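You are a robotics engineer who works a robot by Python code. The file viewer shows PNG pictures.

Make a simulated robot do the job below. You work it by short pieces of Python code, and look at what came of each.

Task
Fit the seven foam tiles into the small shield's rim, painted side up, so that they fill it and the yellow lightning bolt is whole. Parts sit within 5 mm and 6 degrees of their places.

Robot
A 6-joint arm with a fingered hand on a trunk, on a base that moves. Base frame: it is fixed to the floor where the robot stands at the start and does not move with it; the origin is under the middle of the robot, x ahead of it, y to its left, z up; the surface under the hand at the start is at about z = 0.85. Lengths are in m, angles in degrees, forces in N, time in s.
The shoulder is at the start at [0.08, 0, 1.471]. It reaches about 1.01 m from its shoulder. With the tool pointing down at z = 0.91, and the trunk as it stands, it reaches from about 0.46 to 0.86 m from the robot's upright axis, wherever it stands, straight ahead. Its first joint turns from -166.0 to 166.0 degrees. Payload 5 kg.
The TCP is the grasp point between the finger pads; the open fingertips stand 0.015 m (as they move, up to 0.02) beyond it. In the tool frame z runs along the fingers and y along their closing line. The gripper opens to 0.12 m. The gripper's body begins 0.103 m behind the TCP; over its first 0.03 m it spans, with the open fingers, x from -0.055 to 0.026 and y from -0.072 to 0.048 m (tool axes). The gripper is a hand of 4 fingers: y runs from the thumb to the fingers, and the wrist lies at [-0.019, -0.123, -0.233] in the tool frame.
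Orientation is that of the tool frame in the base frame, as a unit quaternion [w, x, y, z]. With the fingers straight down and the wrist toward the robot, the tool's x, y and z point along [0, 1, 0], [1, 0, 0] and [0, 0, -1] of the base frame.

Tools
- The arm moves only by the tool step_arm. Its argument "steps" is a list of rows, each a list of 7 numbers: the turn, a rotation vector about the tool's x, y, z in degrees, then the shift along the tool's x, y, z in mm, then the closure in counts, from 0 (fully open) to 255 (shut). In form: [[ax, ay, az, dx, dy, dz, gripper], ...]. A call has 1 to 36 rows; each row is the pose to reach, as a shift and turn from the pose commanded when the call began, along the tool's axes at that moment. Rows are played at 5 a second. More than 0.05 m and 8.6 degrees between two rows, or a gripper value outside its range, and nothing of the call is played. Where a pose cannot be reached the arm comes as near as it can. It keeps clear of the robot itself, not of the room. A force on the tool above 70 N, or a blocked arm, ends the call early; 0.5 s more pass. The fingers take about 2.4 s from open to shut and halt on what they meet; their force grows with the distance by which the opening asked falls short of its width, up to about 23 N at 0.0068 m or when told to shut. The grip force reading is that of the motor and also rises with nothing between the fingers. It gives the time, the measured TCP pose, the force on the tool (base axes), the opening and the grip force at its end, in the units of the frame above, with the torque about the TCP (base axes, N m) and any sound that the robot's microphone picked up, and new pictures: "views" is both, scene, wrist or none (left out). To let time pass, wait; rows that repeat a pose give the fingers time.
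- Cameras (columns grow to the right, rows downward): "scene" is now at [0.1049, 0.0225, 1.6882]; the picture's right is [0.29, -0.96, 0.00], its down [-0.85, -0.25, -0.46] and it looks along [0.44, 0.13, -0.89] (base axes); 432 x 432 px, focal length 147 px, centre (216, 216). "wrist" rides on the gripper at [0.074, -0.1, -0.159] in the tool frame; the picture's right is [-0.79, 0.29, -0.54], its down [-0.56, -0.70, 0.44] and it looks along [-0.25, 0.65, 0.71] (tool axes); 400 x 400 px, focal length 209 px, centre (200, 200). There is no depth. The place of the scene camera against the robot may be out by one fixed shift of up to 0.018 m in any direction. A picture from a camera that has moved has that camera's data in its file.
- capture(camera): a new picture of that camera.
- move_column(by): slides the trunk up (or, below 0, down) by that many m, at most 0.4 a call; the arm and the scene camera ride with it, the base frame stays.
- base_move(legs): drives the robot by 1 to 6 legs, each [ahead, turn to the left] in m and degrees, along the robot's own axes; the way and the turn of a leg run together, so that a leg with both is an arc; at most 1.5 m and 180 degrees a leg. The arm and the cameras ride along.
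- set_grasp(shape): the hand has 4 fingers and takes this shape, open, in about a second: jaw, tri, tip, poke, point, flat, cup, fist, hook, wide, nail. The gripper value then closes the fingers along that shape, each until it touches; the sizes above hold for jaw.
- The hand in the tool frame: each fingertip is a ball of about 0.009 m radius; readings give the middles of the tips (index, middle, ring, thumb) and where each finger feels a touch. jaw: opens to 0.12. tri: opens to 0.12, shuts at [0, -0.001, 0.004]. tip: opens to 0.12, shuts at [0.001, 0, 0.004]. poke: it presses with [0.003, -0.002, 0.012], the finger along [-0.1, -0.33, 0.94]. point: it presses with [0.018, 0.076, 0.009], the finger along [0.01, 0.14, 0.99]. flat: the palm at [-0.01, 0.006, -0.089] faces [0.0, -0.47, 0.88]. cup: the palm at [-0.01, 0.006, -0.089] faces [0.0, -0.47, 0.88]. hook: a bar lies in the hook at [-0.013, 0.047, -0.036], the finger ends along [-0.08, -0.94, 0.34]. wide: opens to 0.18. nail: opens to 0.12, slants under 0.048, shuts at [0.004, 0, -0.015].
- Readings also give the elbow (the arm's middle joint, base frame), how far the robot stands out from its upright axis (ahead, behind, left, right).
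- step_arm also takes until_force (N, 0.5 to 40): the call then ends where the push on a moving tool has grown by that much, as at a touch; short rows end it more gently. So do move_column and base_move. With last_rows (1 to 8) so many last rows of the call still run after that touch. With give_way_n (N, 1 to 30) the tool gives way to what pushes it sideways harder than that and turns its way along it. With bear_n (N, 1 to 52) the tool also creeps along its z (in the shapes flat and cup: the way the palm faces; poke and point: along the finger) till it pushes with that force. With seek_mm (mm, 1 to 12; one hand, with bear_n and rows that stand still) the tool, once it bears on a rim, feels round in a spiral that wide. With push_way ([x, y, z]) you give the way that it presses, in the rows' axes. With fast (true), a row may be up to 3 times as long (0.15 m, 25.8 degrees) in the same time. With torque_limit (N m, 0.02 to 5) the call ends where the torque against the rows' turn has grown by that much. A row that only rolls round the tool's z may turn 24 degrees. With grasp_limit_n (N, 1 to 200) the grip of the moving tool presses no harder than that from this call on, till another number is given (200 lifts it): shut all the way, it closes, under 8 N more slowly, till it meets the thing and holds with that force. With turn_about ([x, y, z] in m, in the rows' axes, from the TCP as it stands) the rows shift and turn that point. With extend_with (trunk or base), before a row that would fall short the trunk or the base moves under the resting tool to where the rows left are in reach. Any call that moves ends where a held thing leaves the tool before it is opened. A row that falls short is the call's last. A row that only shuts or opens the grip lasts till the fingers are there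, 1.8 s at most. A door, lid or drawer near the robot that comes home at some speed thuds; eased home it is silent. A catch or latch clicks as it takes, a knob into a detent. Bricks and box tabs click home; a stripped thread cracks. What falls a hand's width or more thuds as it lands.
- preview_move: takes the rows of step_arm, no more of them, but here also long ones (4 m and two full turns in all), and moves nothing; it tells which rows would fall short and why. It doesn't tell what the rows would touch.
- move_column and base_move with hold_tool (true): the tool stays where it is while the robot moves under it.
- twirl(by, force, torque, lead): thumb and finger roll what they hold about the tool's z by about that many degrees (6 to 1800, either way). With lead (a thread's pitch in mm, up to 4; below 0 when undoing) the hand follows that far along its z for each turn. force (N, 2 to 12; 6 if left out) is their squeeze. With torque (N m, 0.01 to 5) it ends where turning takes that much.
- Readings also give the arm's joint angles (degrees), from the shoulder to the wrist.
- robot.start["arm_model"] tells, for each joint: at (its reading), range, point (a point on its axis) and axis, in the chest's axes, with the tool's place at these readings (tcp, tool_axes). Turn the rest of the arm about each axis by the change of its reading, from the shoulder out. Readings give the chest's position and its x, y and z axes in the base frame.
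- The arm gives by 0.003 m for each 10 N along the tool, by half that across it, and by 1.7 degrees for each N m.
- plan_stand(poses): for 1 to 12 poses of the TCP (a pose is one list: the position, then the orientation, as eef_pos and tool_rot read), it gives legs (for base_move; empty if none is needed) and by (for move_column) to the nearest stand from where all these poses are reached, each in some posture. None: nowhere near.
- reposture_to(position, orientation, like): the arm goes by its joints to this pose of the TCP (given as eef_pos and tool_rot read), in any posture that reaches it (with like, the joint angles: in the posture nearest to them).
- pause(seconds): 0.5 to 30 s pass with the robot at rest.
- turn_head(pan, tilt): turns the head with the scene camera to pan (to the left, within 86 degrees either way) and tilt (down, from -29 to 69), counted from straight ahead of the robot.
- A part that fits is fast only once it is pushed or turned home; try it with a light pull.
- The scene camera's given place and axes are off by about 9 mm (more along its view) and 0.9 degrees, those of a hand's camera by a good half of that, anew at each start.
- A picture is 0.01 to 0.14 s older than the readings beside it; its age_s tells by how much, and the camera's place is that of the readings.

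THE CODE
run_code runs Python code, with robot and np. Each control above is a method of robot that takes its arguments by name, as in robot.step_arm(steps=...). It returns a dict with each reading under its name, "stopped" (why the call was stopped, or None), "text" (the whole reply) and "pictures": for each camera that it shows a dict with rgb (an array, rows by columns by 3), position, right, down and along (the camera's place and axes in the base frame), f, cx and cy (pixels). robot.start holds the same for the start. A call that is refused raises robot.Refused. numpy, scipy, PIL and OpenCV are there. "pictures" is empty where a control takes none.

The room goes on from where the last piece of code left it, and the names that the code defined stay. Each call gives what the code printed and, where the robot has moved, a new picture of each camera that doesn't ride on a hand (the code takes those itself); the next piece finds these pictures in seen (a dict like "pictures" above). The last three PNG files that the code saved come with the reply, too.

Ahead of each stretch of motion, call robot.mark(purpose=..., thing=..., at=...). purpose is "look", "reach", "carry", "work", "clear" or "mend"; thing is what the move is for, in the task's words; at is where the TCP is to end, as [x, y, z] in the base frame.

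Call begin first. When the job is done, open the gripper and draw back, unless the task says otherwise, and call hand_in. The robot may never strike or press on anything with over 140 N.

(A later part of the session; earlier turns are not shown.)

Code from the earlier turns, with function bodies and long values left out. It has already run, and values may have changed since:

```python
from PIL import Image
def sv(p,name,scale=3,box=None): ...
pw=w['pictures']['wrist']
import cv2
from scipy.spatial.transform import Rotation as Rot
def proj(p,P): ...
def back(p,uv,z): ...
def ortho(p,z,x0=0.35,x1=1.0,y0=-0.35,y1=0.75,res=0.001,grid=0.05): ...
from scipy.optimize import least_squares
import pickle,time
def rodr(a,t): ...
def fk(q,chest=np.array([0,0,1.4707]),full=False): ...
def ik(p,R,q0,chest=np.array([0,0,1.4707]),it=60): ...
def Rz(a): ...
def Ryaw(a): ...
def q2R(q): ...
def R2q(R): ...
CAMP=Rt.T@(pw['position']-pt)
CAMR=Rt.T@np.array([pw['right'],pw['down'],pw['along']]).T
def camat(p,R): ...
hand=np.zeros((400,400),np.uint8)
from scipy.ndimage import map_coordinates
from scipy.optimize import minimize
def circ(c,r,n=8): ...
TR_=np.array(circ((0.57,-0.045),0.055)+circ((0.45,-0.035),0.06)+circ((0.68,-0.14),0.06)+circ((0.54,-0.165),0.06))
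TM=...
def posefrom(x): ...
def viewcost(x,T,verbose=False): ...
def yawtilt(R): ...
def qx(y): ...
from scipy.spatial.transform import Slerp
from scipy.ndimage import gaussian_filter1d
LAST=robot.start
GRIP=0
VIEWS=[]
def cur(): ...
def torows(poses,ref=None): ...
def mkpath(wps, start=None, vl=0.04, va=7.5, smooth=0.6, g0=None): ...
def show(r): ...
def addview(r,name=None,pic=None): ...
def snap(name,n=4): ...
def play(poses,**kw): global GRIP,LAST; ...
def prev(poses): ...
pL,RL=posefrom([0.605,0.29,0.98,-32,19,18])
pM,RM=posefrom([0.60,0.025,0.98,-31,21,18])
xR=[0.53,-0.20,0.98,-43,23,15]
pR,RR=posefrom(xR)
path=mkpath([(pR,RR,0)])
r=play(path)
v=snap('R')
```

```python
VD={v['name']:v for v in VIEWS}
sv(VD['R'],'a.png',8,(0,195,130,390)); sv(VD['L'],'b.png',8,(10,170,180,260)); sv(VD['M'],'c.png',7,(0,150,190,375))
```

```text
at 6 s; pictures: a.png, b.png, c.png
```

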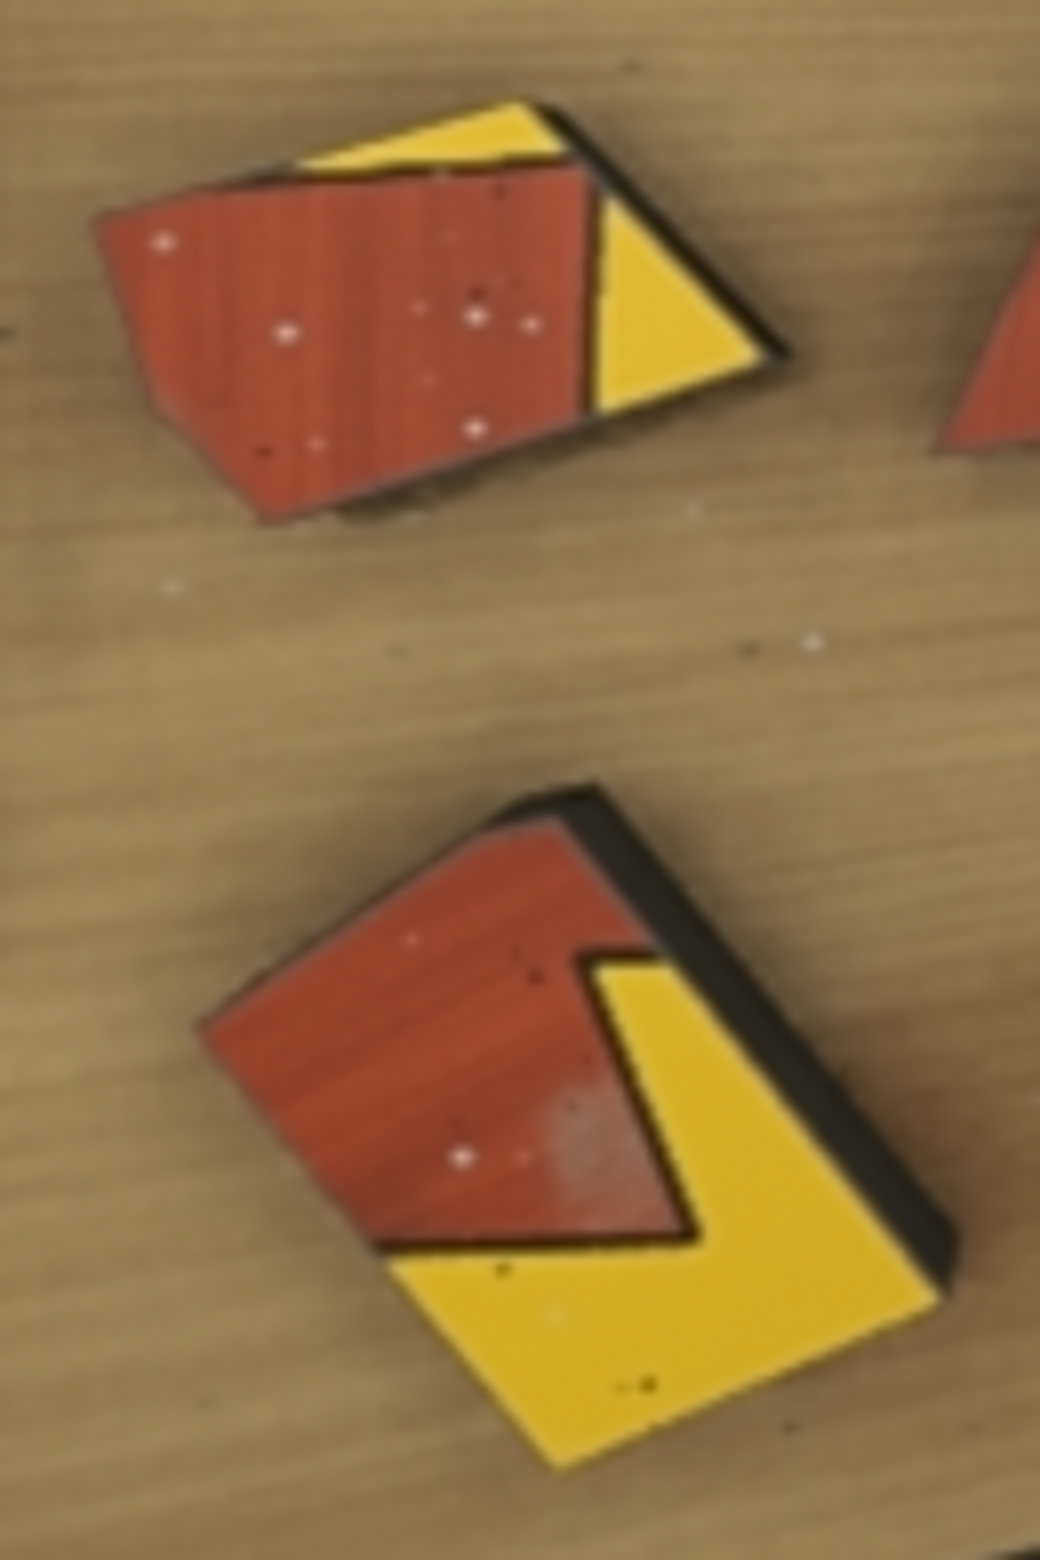

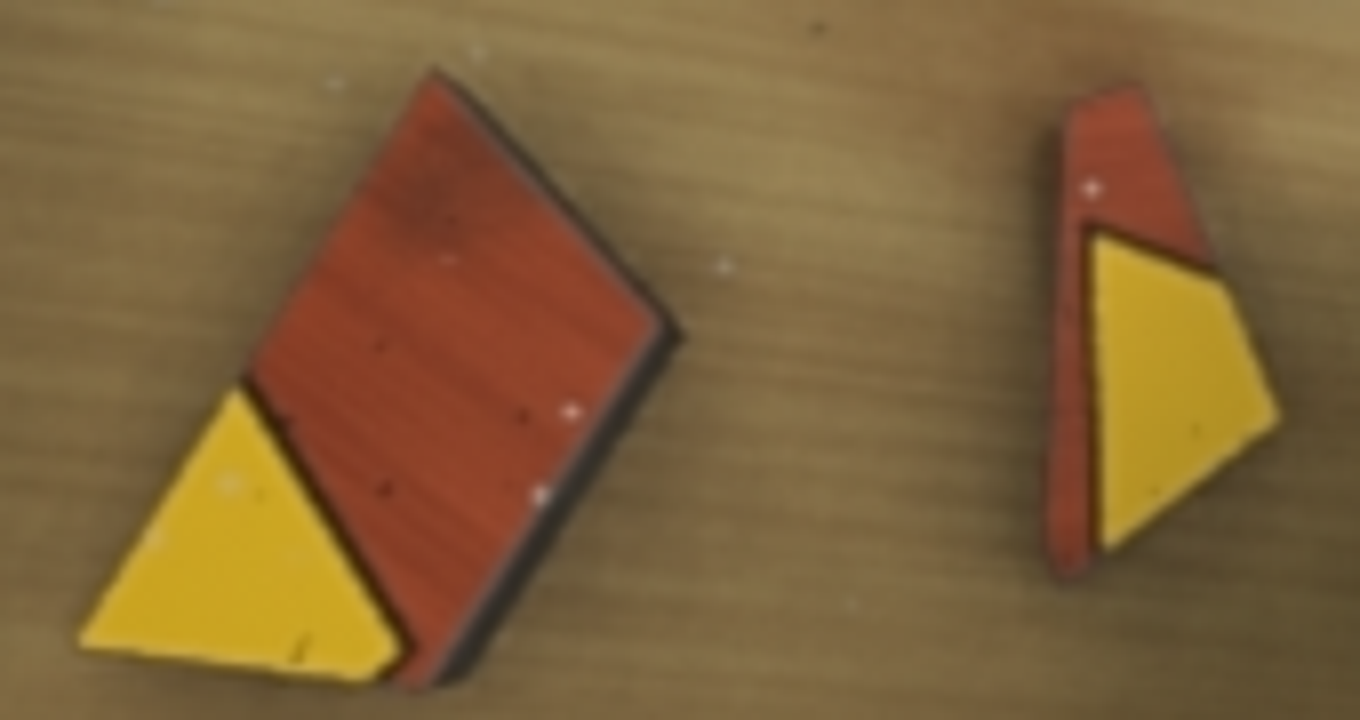

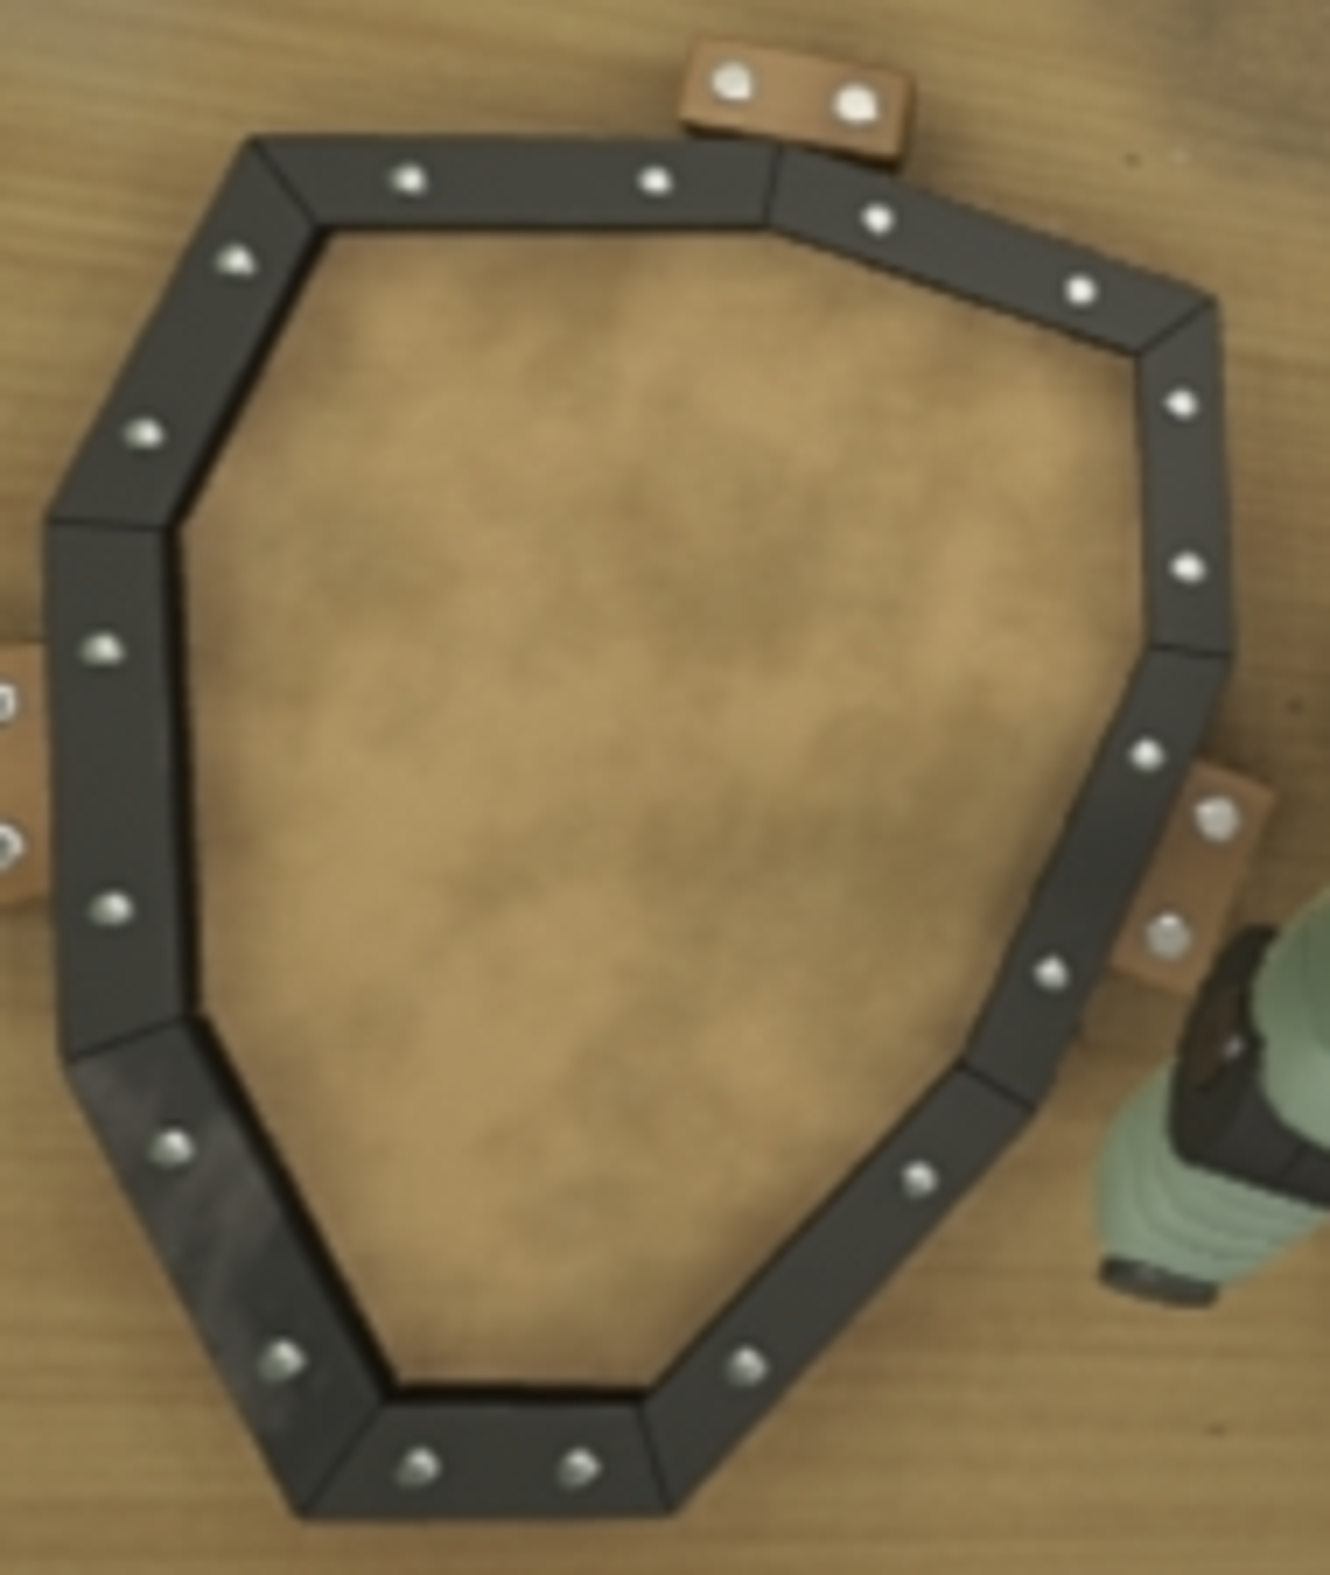

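```python
def blob(v,uv,r=3.2):
    g=v['rgb'][...,2].astype(float); uv=np.array(uv,float)
    for _ in range(4):
        yy,xx=np.mgrid[0:400,0:400]+0.5; m=((xx-uv[0])**2+(yy-uv[1])**2)<r*r
        w=np.maximum(g[m]-np.percentile(g[m],25)-8,0)
        uv=np.array([(xx[m]*w).sum(),(yy[m]*w).sum()])/w.sum()
    return uv
OBS=[] # (view, name, uv, sigma)
riv={'M':dict(r0=(176,527),r1=(281,527),r2=(377,544),r3=(463,574),r4=(506,623),r5=(509,693),r6=(492,773),r7=(451,867),r8=(394,955),r9=(320,1036),r10=(248,1079),r11=(179,1079),r12=(121,1033),r13=(74,942),r14=(48,840),r15=(44,728),r16=(62,636),r17=(102,562),c0=(314,485),c1=(367,495),c2=(522,801),c3=(500,851)),
'start':dict(r17=(382,881),r16=(340,922),r15=(301,985),r14=(262,1076),r13=(233,1175),r0=(428,876),r1=(480,900),r4=(573,1027),r5=(558,1085),r6=(528,1149),c4=(263,989),c5=(240,1038),c0=(503,878),c2=(535,1183)),
'L':dict(r16=(654,647),c4=(618,740),r12=(735,961),r11=(777,997),r10=(821,997),r9=(863,964),r8=(902,901),r7=(931,832),r6=(948,757),c2=(966,778),c3=(956,819))}
for vn,d in riv.items():
    for k,uv in d.items(): OBS.append((vn,k,blob(VD[vn],np.array(uv)/3),0.3))
TP={'A':('L',[(194,538),(279,632),(190,768),(58,752)]),'B':('L',[(60,990),(296,910),(266,1057),(87,1126)]),'C':('L',[(431,548),(457,541),(511,667),(433,727),(422,722)]),
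'D':('R',[(35,667),(196,623),(288,720),(101,781),(57,736)]),'E':('R',[(74,970),(181,899),(209,891),(353,1072),(209,1137)]),'F':('R',[(215,412),(382,356),(455,398),(467,485)]),'G':('R',[(408,632),(503,624),(561,722),(351,755)])}
for t,(vn,pts) in TP.items():
    for i,uv in enumerate(pts): OBS.append((vn,'T%s%d'%(t,i),np.array(uv)/3,0.7))
for vn,k,uv in [('M','TE0',(612,986)),('M','TE3',(802,1130)),('M','TE4',(696,1162)),('L','TE3',(1181,1037)),('L','TE4',(1114,1061)),('start','TF0',(718,1018)),('start','TF1',(787,1026)),('start','TF2',(808,1072)),('start','TF3',(802,1138)),('start','TC1',(250,773)),('start','TC2',(222,886)),('M','TG2',(974,847)),('start','TA0',(78,684))]:
    OBS.append((vn,k,np.array(uv)/3,0.7))
for i,uv in enumerate([(318,222),(768,222),(1140,352),(1148,648),(962,1064),(640,1403),(382,1403),(186,1016),(165,526)]): OBS.append(('M','i%d'%i,np.array(uv)/7+[0,150],0.5))
for i,uv in enumerate([(250,137),(783,143),(1217,299),(1234,657),(1035,1110),(676,1514),(297,1521),(63,1064),(45,518)]): OBS.append(('M','o%d'%i,np.array(uv)/7+[0,150],0.5))
for vn,k,uv in [('L','o6',(745,1013)),('L','o5',(847,1013)),('L','o4',(928,877)),('start','o0',(398,848)),('start','o2',(590,997)),('L','w0',(112,158)),('start','w0',(217,472)),('R','w1',(585,269)),('start','w1',(865,1011))]: OBS.append((vn,k,np.array(uv)/3,0.8))
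def cam2(v,cal):
    R=v['tR']@CAMR@Rot.from_rotvec(cal[3:6]).as_matrix()
    return v['tp']+v['tR']@(CAMP+cal[:3]),R
def pj(v,P,cal):
    c,R=cam2(v,cal); d=(np.asarray(P)-c)@R; xy=d[...,:2]/d[...,2:3]
    r2=(xy**2).sum(-1,keepdims=True)
    return 200+208.6*(1+cal[6])*xy*(1+cal[7]*r2)
def bk(v,uv,z,cal):
    c,R=cam2(v,cal); xd=(np.asarray(uv,float)-200)/(208.6*(1+cal[6])); xy=xd.copy()
    for _ in range(8): xy=xd/(1+cal[7]*(xy**2).sum(-1,keepdims=True))
    d=np.concatenate([xy,np.ones_like(xy[...,:1])],-1)@R.T
    return c+d*((z-c[2])/d[...,2:3])
names=sorted({o[1] for o in OBS}); grp={'r':0,'c':1,'T':2,'i':3,'o':3,'w':4}
xy0=np.array([bk(VD[[o for o in OBS if o[1]==n][0][0]],[o for o in OBS if o[1]==n][0][2],0.86,np.zeros(8))[:2] for n in names])
def resf(x,pri):
    cal=x[:8]; zs=x[8:13]; xy=x[13:].reshape(-1,2)
    r=[(pj(VD[vn],np.r_[xy[names.index(k)],zs[grp[k[0]]]],cal)-uv)/s for vn,k,uv,s in OBS]
    return np.r_[np.ravel(r),cal/pri]
for pri in (np.array([.004]*3+[.008]*3+[1e-5,1e-5]),np.array([.004]*3+[.008]*3+[.02,.05])):
    s=least_squares(resf,np.r_[np.zeros(8),[.86]*5,xy0.ravel()],args=(pri,),x_scale=0.01)
    C=np.linalg.inv(s.jac.T@s.jac); print('cost',s.cost,np.round(s.x[:13],4),'\n',np.round(np.sqrt(np.diag(C))[:13],4))
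```

```text
cost 24.50404010500644 [-3.000e-04  3.300e-03  8.500e-03  5.100e-03 -9.000e-03 -1.090e-02
  0.000e+00  0.000e+00  8.637e-01  8.599e-01  8.605e-01  8.625e-01
  8.407e-01] 
 [0.0017 0.0016 0.0022 0.0019 0.0013 0.0007 0.     0.     0.0022 0.0024
 0.0026 0.0024 0.0041]
cost 23.606954816247875 [ 0.0014  0.0028  0.0075  0.0034 -0.0083 -0.0111  0.0054  0.0024  0.8633
  0.8595  0.8598  0.8622  0.839 ] 
 [0.0022 0.0018 0.0024 0.0023 0.0016 0.0008 0.0052 0.0021 0.0023 0.0024
 0.0027 0.0024 0.0043]
at 6 s; pictures: none, as the robot has not moved
```

```python
CAL=s.x[:8].copy(); ZS=s.x[8:13].copy(); XY=dict(zip(names,s.x[13:].reshape(-1,2)))
v=VD['M']; box=(140,160,260,350); S=7
im=np.array(Image.fromarray(v['rgb']).crop(box).resize(((box[2]-box[0])*S,(box[3]-box[1])*S),Image.BICUBIC))
for cal,col in ((np.zeros(8),(255,0,0)),(CAL,(0,255,255))):
    for t in v['tips']:
        P=v['tp']+v['tR']@np.array(t); c,R=cam2(v,cal); d=(P-c)/np.linalg.norm(P-c); e1=np.cross(d,[0,0,1]); e1/=np.linalg.norm(e1); e2=np.cross(d,e1)
        a=np.linspace(0,2*np.pi,40)[:,None]; uv=(pj(v,P+0.009*(np.cos(a)*e1+np.sin(a)*e2),cal)-box[:2])*S
        cv2.polylines(im,[uv.round().astype(np.int32)],True,col,1)
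Image.fromarray(im).save('a.png')
def area(P): P=np.array(P); return 0.5*np.sum(P[:,0]*np.roll(P[:,1],-1)-P[:,1]*np.roll(P[:,0],-1))
TILE={t:np.array([XY['T%s%d'%(t,i)] for i in range(len(TP[t][1]))]) for t in TP}
RIM=np.array([XY['i%d'%i] for i in range(9)])
def desc(P):
    e=np.roll(P,-1,0)-P; L=np.linalg.norm(e,axis=1); h=np.degrees(np.arctan2(e[:,1],e[:,0])); ang=180-np.abs((h-np.roll(h,1)+180)%360-180)
    return 'area %.0f len %s ang %s'%(abs(area(P))*1e6,np.round(L*1e3,1),np.round(ang,1))
for t in TILE: print(t,desc(TILE[t]))
print('rim',desc(RIM),sum(abs(area(P)) for P in TILE.values())*1e6)
def ortho2(v,z,x0,x1,y0,y1,res=0.0005,cal=None):
    cal=CAL if cal is None else cal
    xs=x1-(np.arange(int(round((x1-x0)/res)))+.5)*res; ys=y1-(np.arange(int(round((y1-y0)/res)))+.5)*res
    X,Y=np.meshgrid(xs,ys,indexing='ij'); P=np.stack([X,Y,np.full_like(X,z)],-1)
    uv=pj(v,P,cal).astype(np.float32)-0.5
    return cv2.remap(v['rgb'],uv[...,0],uv[...,1],cv2.INTER_CUBIC)
im=np.concatenate([ortho2(VD['L'],ZS[2],0.36,0.76,0.28,0.52),ortho2(VD['M'],ZS[3],0.36,0.76,0.015,0.28),ortho2(VD['R'],ZS[2],0.36,0.76,-0.25,0.015)],1)
for t,P in TILE.items():
    for i,p in enumerate(P): cv2.putText(im,t+str(i),(int((0.52-p[1])/0.0005),int((0.76-p[0])/0.0005)),0,0.5,(255,255,255),1)
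for i,p in enumerate(RIM): cv2.putText(im,'i'+str(i),(int((0.52-p[1])/0.0005),int((0.76-p[0])/0.0005)),0,0.5,(255,255,255),1)
Image.fromarray(im).save('b.png')
```

```text
A area 3965 len [55.  65.  47.6 99.5] ang [ 65.5 111.  107.8  75.6]
B area 3671 len [83.5 55.3 61.2 50.3] ang [ 88.6  67.6 111.7  92.2]
C area 2198 len [12.6 67.3 45.1  5.5 82.6] ang [109.5  95.5 103.5 117.1 114.4]
D area 3544 len [59.1 57.1 71.5 24.8 29.4] ang [ 88.4 114.   65.9 113.9 157.8]
E area 4652 len [41.3 10.2 96.5 54.4 84.9] ang [ 84.7 160.1 115.3  68.5 111.3]
F area 3701 len [ 79.6  39.1  45.4 115.3] ang [ 40.4 125.7 125.4  68.4]
G area 3613 len [44.3 55.6 96.4 59.6] ang [118.  115.7  65.8  60.5]
rim area 27897 len [78.5 77.9 60.8 83.1 72.7 40.4 73.  83.8 59.5] ang [110.6 158.9 110.8 153.9 158.2 128.3 126.3 159.5 153.7] 25342.650012961243
at 6 s; pictures: a.png, b.png
```

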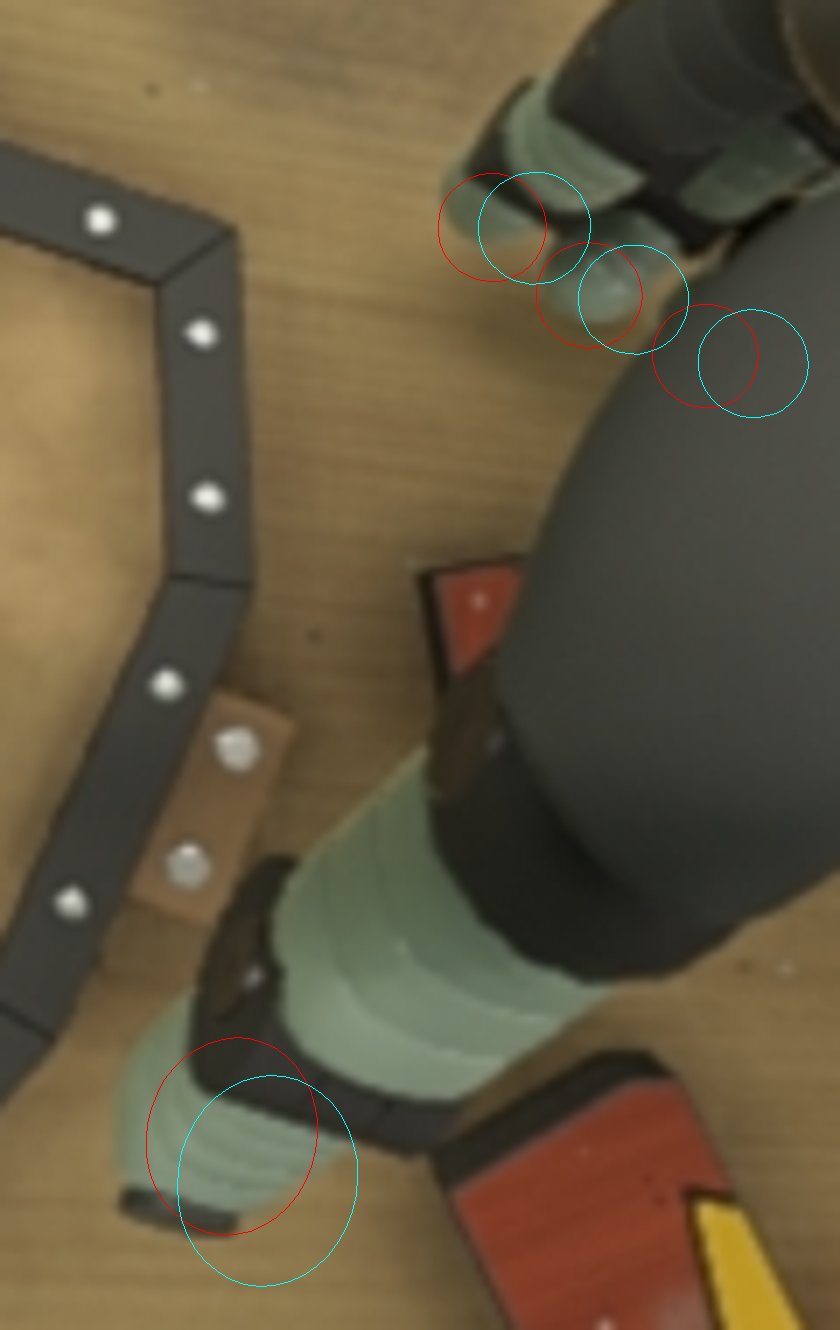

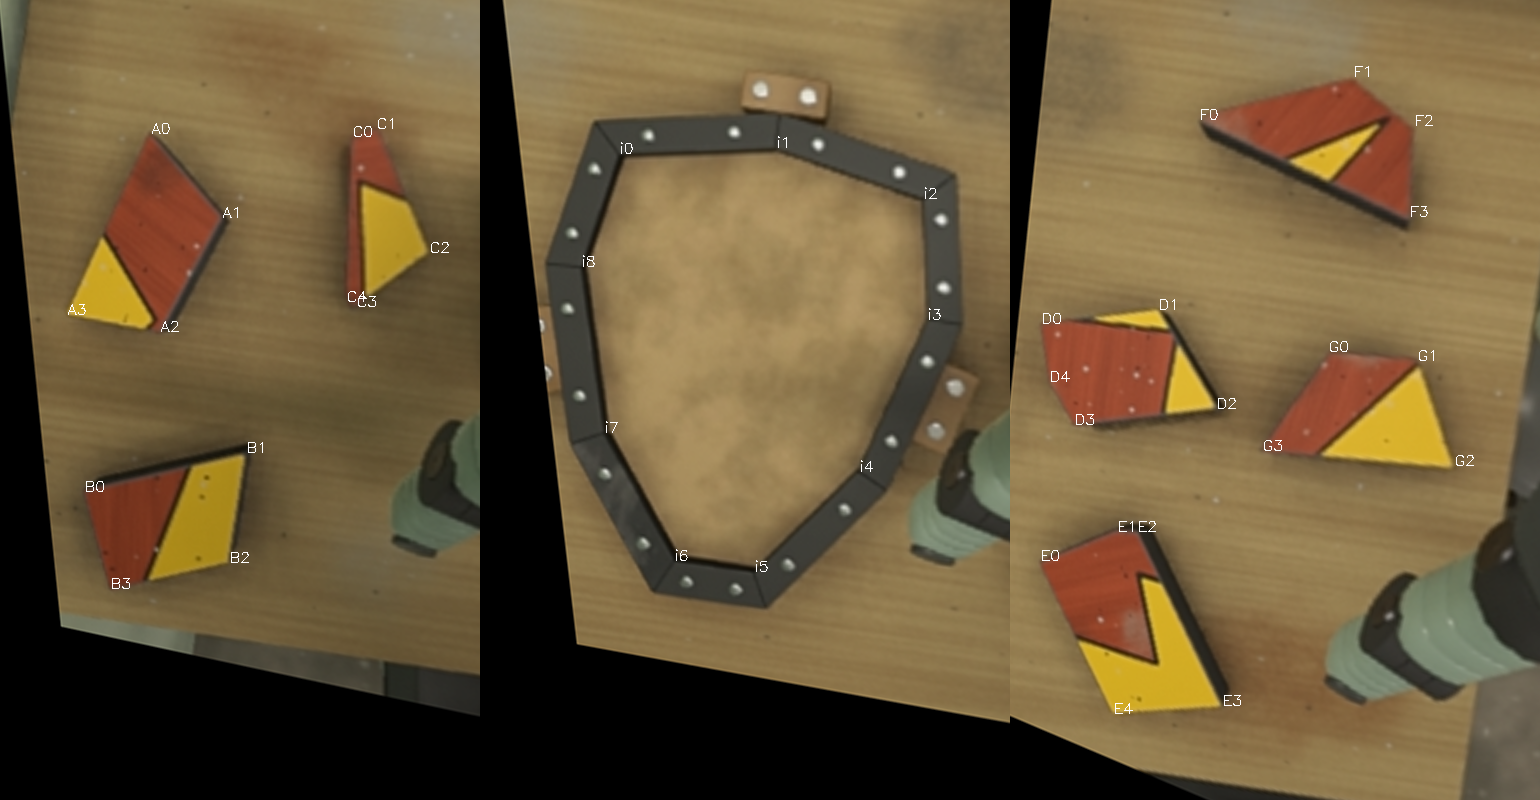

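```python
def samp(v,uv):
    uv=np.asarray(uv); return np.stack([map_coordinates(v['rgb'][...,k].astype(float),[uv[...,1]-.5,uv[...,0]-.5],order=1,mode='nearest') for k in range(3)],-1)
def prof(v,a,b,ts):
    a=np.array(a)/3; b=np.array(b)/3; d=(b-a)/np.linalg.norm(b-a); n=np.array([d[1],-d[0]]); s_=np.linspace(0,1,25)[:,None]
    return np.array([samp(v,a+(b-a)*s_+t*n).mean(0) for t in ts])
ts=np.arange(-4,4.1,0.5); np.set_printoptions(linewidth=200,suppress=True)
E2,E3,E4,E0=map(np.array,[(209,891),(353,1072),(209,1137),(74,970)])
for nm,a,b in [('red/dark',E2+(E3-E2)*.05,E2+(E3-E2)*.22),('yel/dark',E2+(E3-E2)*.4,E2+(E3-E2)*.9),('yel/wood',E4+(E0-E4)*.08,E4+(E0-E4)*.4),('red/wood',E4+(E0-E4)*.58,E4+(E0-E4)*.92)]:
    print(nm); print(prof(VD['R'],a,b,ts).T.round().astype(int))
for v in VIEWS:
    c=camat(v['tp'],v['tR']); print(v['name'],np.round((c['position']-v['position'])*1e3,2),np.round(Rot.from_matrix((v['tR']@CAMR).T@np.array([v['right'],v['down'],v['along']]).T).as_rotvec(degrees=True),3))
```

```text
red/dark
[[147 147 146 143 140 133 123 106  86  67  53  46  43  42  41  41  40]
 [ 69  69  70  71  73  76  76  72  62  52  44  40  39  39  39  38  37]
 [ 44  45  46  49  53  59  62  60  53  44  36  33  33  33  32  32  30]]
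yel/dark
[[212 212 212 212 210 202 183 156 120  87  63  50  43  41  41  40  39]
 [173 173 174 174 175 169 154 132 102  74  54  44  39  38  38  38  37]
 [ 37  38  41  48  57  65  67  64  52  40  32  30  30  31  32  32  31]]
yel/wood
[[211 211 210 211 211 210 204 191 170 149 135 130 131 132 133 133 134]
 [172 172 172 172 173 173 169 158 140 121 109 106 108 110 111 111 112]
 [ 34  34  35  37  41  48  55  57  54  50  51  57  64  69  71  72  72]]
red/wood
[[146 146 146 145 144 142 138 134 130 128 128 130 131 132 132 132 132]
 [ 66  66  66  66  66  67  68  71  76  83  91 100 105 108 110 110 111]
 [ 40  40  40  40  41  42  44  47  51  56  63  68  72  73  73  72  72]]
start [0. 0. 0.] [-0. -0.  0.]
L [-1.35  1.   -0.64] [-0.014 -0.026  0.007]
M [-0.71  0.3   0.56] [-0.211  0.019 -0.02 ]
R [-0.16 -0.91  0.01] [-0.023  0.002 -0.236]
at 6 s; pictures: none, as the robot has not moved
```

```python
from scipy.special import ndtr
for v in VIEWS:
    v['R0']=np.array([v['right'],v['down'],v['along']]).T; u_,s_,vt_=np.linalg.svd(v['R0']); v['R0']=u_@vt_
    v['mask']=hand; v['dv']=np.zeros(6)
def cam2(v,cal):
    R0_=v['R0']@Rot.from_rotvec(v['dv'][3:]).as_matrix()
    return v['position']+v['dv'][:3]+R0_@(CAMR.T@cal[:3]),R0_@Rot.from_rotvec(cal[3:6]).as_matrix()
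M_YCC=np.array([[.299,.587,.114],[-.1687,-.3313,.5],[.5,-.4187,-.0813]])
SIG=np.array([0.9,1.35,1.35]); TS=np.arange(-4,9.01,0.5)
def fitprof(pr,ts,w,side,free,rng_=2.5):
    # pr in YCC; inside | side (width w) | outside; returns t0,t1,rms,contrast
    def cost(t0,w_):
        c=0; col=[]
        for k,wt in zip(range(3),(1,1.3,1.3)):
            a=1-ndtr((ts-t0)/SIG[k]); b=ndtr((ts-t0-w_)/SIG[k]); m=1-a-b
            A=np.stack([a,b,b*(ts-t0-w_)],1); y=pr[:,k]-m*side[k]
            if free: A=np.c_[A,m]
            Rg=np.diag([1e-3,1e-3,1.0]+([0.05] if free else []))
            x=np.linalg.solve(A.T@A+Rg@Rg,A.T@y); c+=wt**2*np.sum((A@x-y)**2); col.append(x[:2])
        return c,np.array(col)
    g=np.arange(-rng_,rng_+.01,0.25); cs=np.array([cost(t,w)[0] for t in g]); i=int(np.argmin(cs))
    if i in (0,len(g)-1): return None
    t0=g[i]+0.25*0.5*(cs[i-1]-cs[i+1])/(cs[i-1]-2*cs[i]+cs[i+1]); w_=w
    if free:
        r=minimize(lambda x:cost(x[0],x[1])[0],[t0,w],method='Nelder-Mead',options=dict(xatol=0.02,fatol=0.5,initial_simplex=[[t0,w],[t0+.3,w],[t0,w+.3]])); t0,w_=r.x
    c,col=cost(t0,w_)
    return t0,t0+w_,np.sqrt(c/len(ts)/3),col
def measure(v,top,bot,cal,side=(40,39,33),inward=False,seg=6,rng_=2.5,occl=None,maxrms=2.2,kind='tile'):
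    # top,bot: Nx3 polygon (clockwise from above); returns list (edge,level,uv,sigma)
    out=[]; N=len(top); side=M_YCC@np.array(side,float); c,R=cam2(v,cal)
    mk=cv2.dilate(v['mask'],np.ones((5,5),np.uint8))
    if occl is not None: mk=mk|occl
    for i in range(N):
        P,Q=top[i],top[(i+1)%N]
        if min((P-c)@R[:,2],(Q-c)@R[:,2])<0.03: continue
        a,b=pj(v,P,cal),pj(v,Q,cal); L=np.linalg.norm(b-a)
        if L<7: continue
        d=(b-a)/L; n=np.array([d[1],-d[0]])*(-1 if inward else 1)
        a2,b2=pj(v,bot[i],cal),pj(v,bot[(i+1)%N],cal)
        mg=min(3.0,L*0.3); ns=max(1,int((L-2*mg)/seg)); ed=np.linspace(mg,L-mg,ns+1)
        for j in range(ns):
            m=a+d*(ed[j]+ed[j+1])/2; d2=(b2-a2)/np.linalg.norm(b2-a2); n2=np.array([d2[1],-d2[0]])
            w=((a2-m)@n2)/(n@n2); w=max(w,0.); s2=((m+w*n-a2)@d2)
            okb=2<s2<np.linalg.norm(b2-a2)-2
            free=w>2.6 and okb and w<14
            if w>2.6 and not free: ts=np.arange(-3.5,2.6,0.5); wuse=0.
            else: ts=np.arange(-3.5,w+3.6,0.5); wuse=w
            ss=np.linspace(ed[j],ed[j+1],7); uv=a+ss[:,None,None]*d+ts[None,:,None]*n
            if uv.min()<1 or uv.max()>399: continue
            if mk[uv[...,1].astype(int),uv[...,0].astype(int)].any(): continue
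            pr=samp(v,uv).mean(0)@M_YCC.T
            f=fitprof(pr,ts,wuse,side,free,rng_)
            if f is None: continue
            t0,t1,rms,col=f
            if kind=='tile' and np.hypot(col[1,0],col[2,0])<36: continue
            if rms>maxrms: continue
            if kind=='tile' or not free or True: out.append((i,0,m+t0*n,0.2+0.05*rms+(0.15 if (kind!='tile' and w>0.5) else 0)))
            if free: out.append((i,1,m+t1*n,0.25+0.05*rms))
    return out
def z3(P,z): return np.c_[P,np.full(len(P),z)]
RIMO=np.array([XY['o%d'%i] for i in range(9)])
Z=dict(top=0.860,tab=0.848,rim=0.862,flo=0.855)
def draw(v,polys,pts=(),box=None,S=6,cal=None):
    cal=CAL if cal is None else cal
    if box is None:
        uv=np.concatenate([pj(v,P,cal) for P in polys]); lo=np.clip(uv.min(0)-12,0,390).astype(int); hi=np.clip(uv.max(0)+12,10,400).astype(int); box=(*lo,*hi)
    box=tuple(int(b) for b in box)
    im=np.array(Image.fromarray(v['rgb']).crop(box).resize(((box[2]-box[0])*S,(box[3]-box[1])*S),Image.BICUBIC))
    for k,P in enumerate(polys): cv2.polylines(im,[((pj(v,P,cal)-box[:2])*S*8-4).round().astype(np.int32)],True,(0,255,255),1,cv2.LINE_AA,3)
    for e,l,uv,sg in pts: cv2.circle(im,tuple(((uv-box[:2])*S).round().astype(int).tolist()),2,(0,255,0) if l==0 else (255,0,255),-1)
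    return im
def measall():
    MS=[]
    for v in VIEWS[:4]:
        for t,P in TILE.items():
            for m in measure(v,z3(P,Z['top']),z3(P,Z['tab']),CAL): MS.append((v['name'],t,*m))
        for m in measure(v,z3(RIM,Z['rim']),z3(RIM,Z['flo']),CAL,side=(22,20,12),inward=True,kind='rim'): MS.append((v['name'],'in',*m))
        for m in measure(v,z3(RIMO,Z['rim']),z3(RIMO,Z['tab']),CAL,side=(30,29,22),kind='rim'): MS.append((v['name'],'out',*m))
    return MS
t0=time.time(); MS=measall(); print(len(MS),time.time()-t0)
for vn,fn in (('R','a.png'),('M','b.png'),('L','c.png')):
    Image.fromarray(draw(VD[vn],[],[m[2:] for m in MS if m[0]==vn],box=(0,100,400,400) if vn!='R' else (0,100,220,400),S=4)).save(fn)
```

```text
471 4.209600925445557
at 6 s; pictures: a.png, b.png, c.png
```

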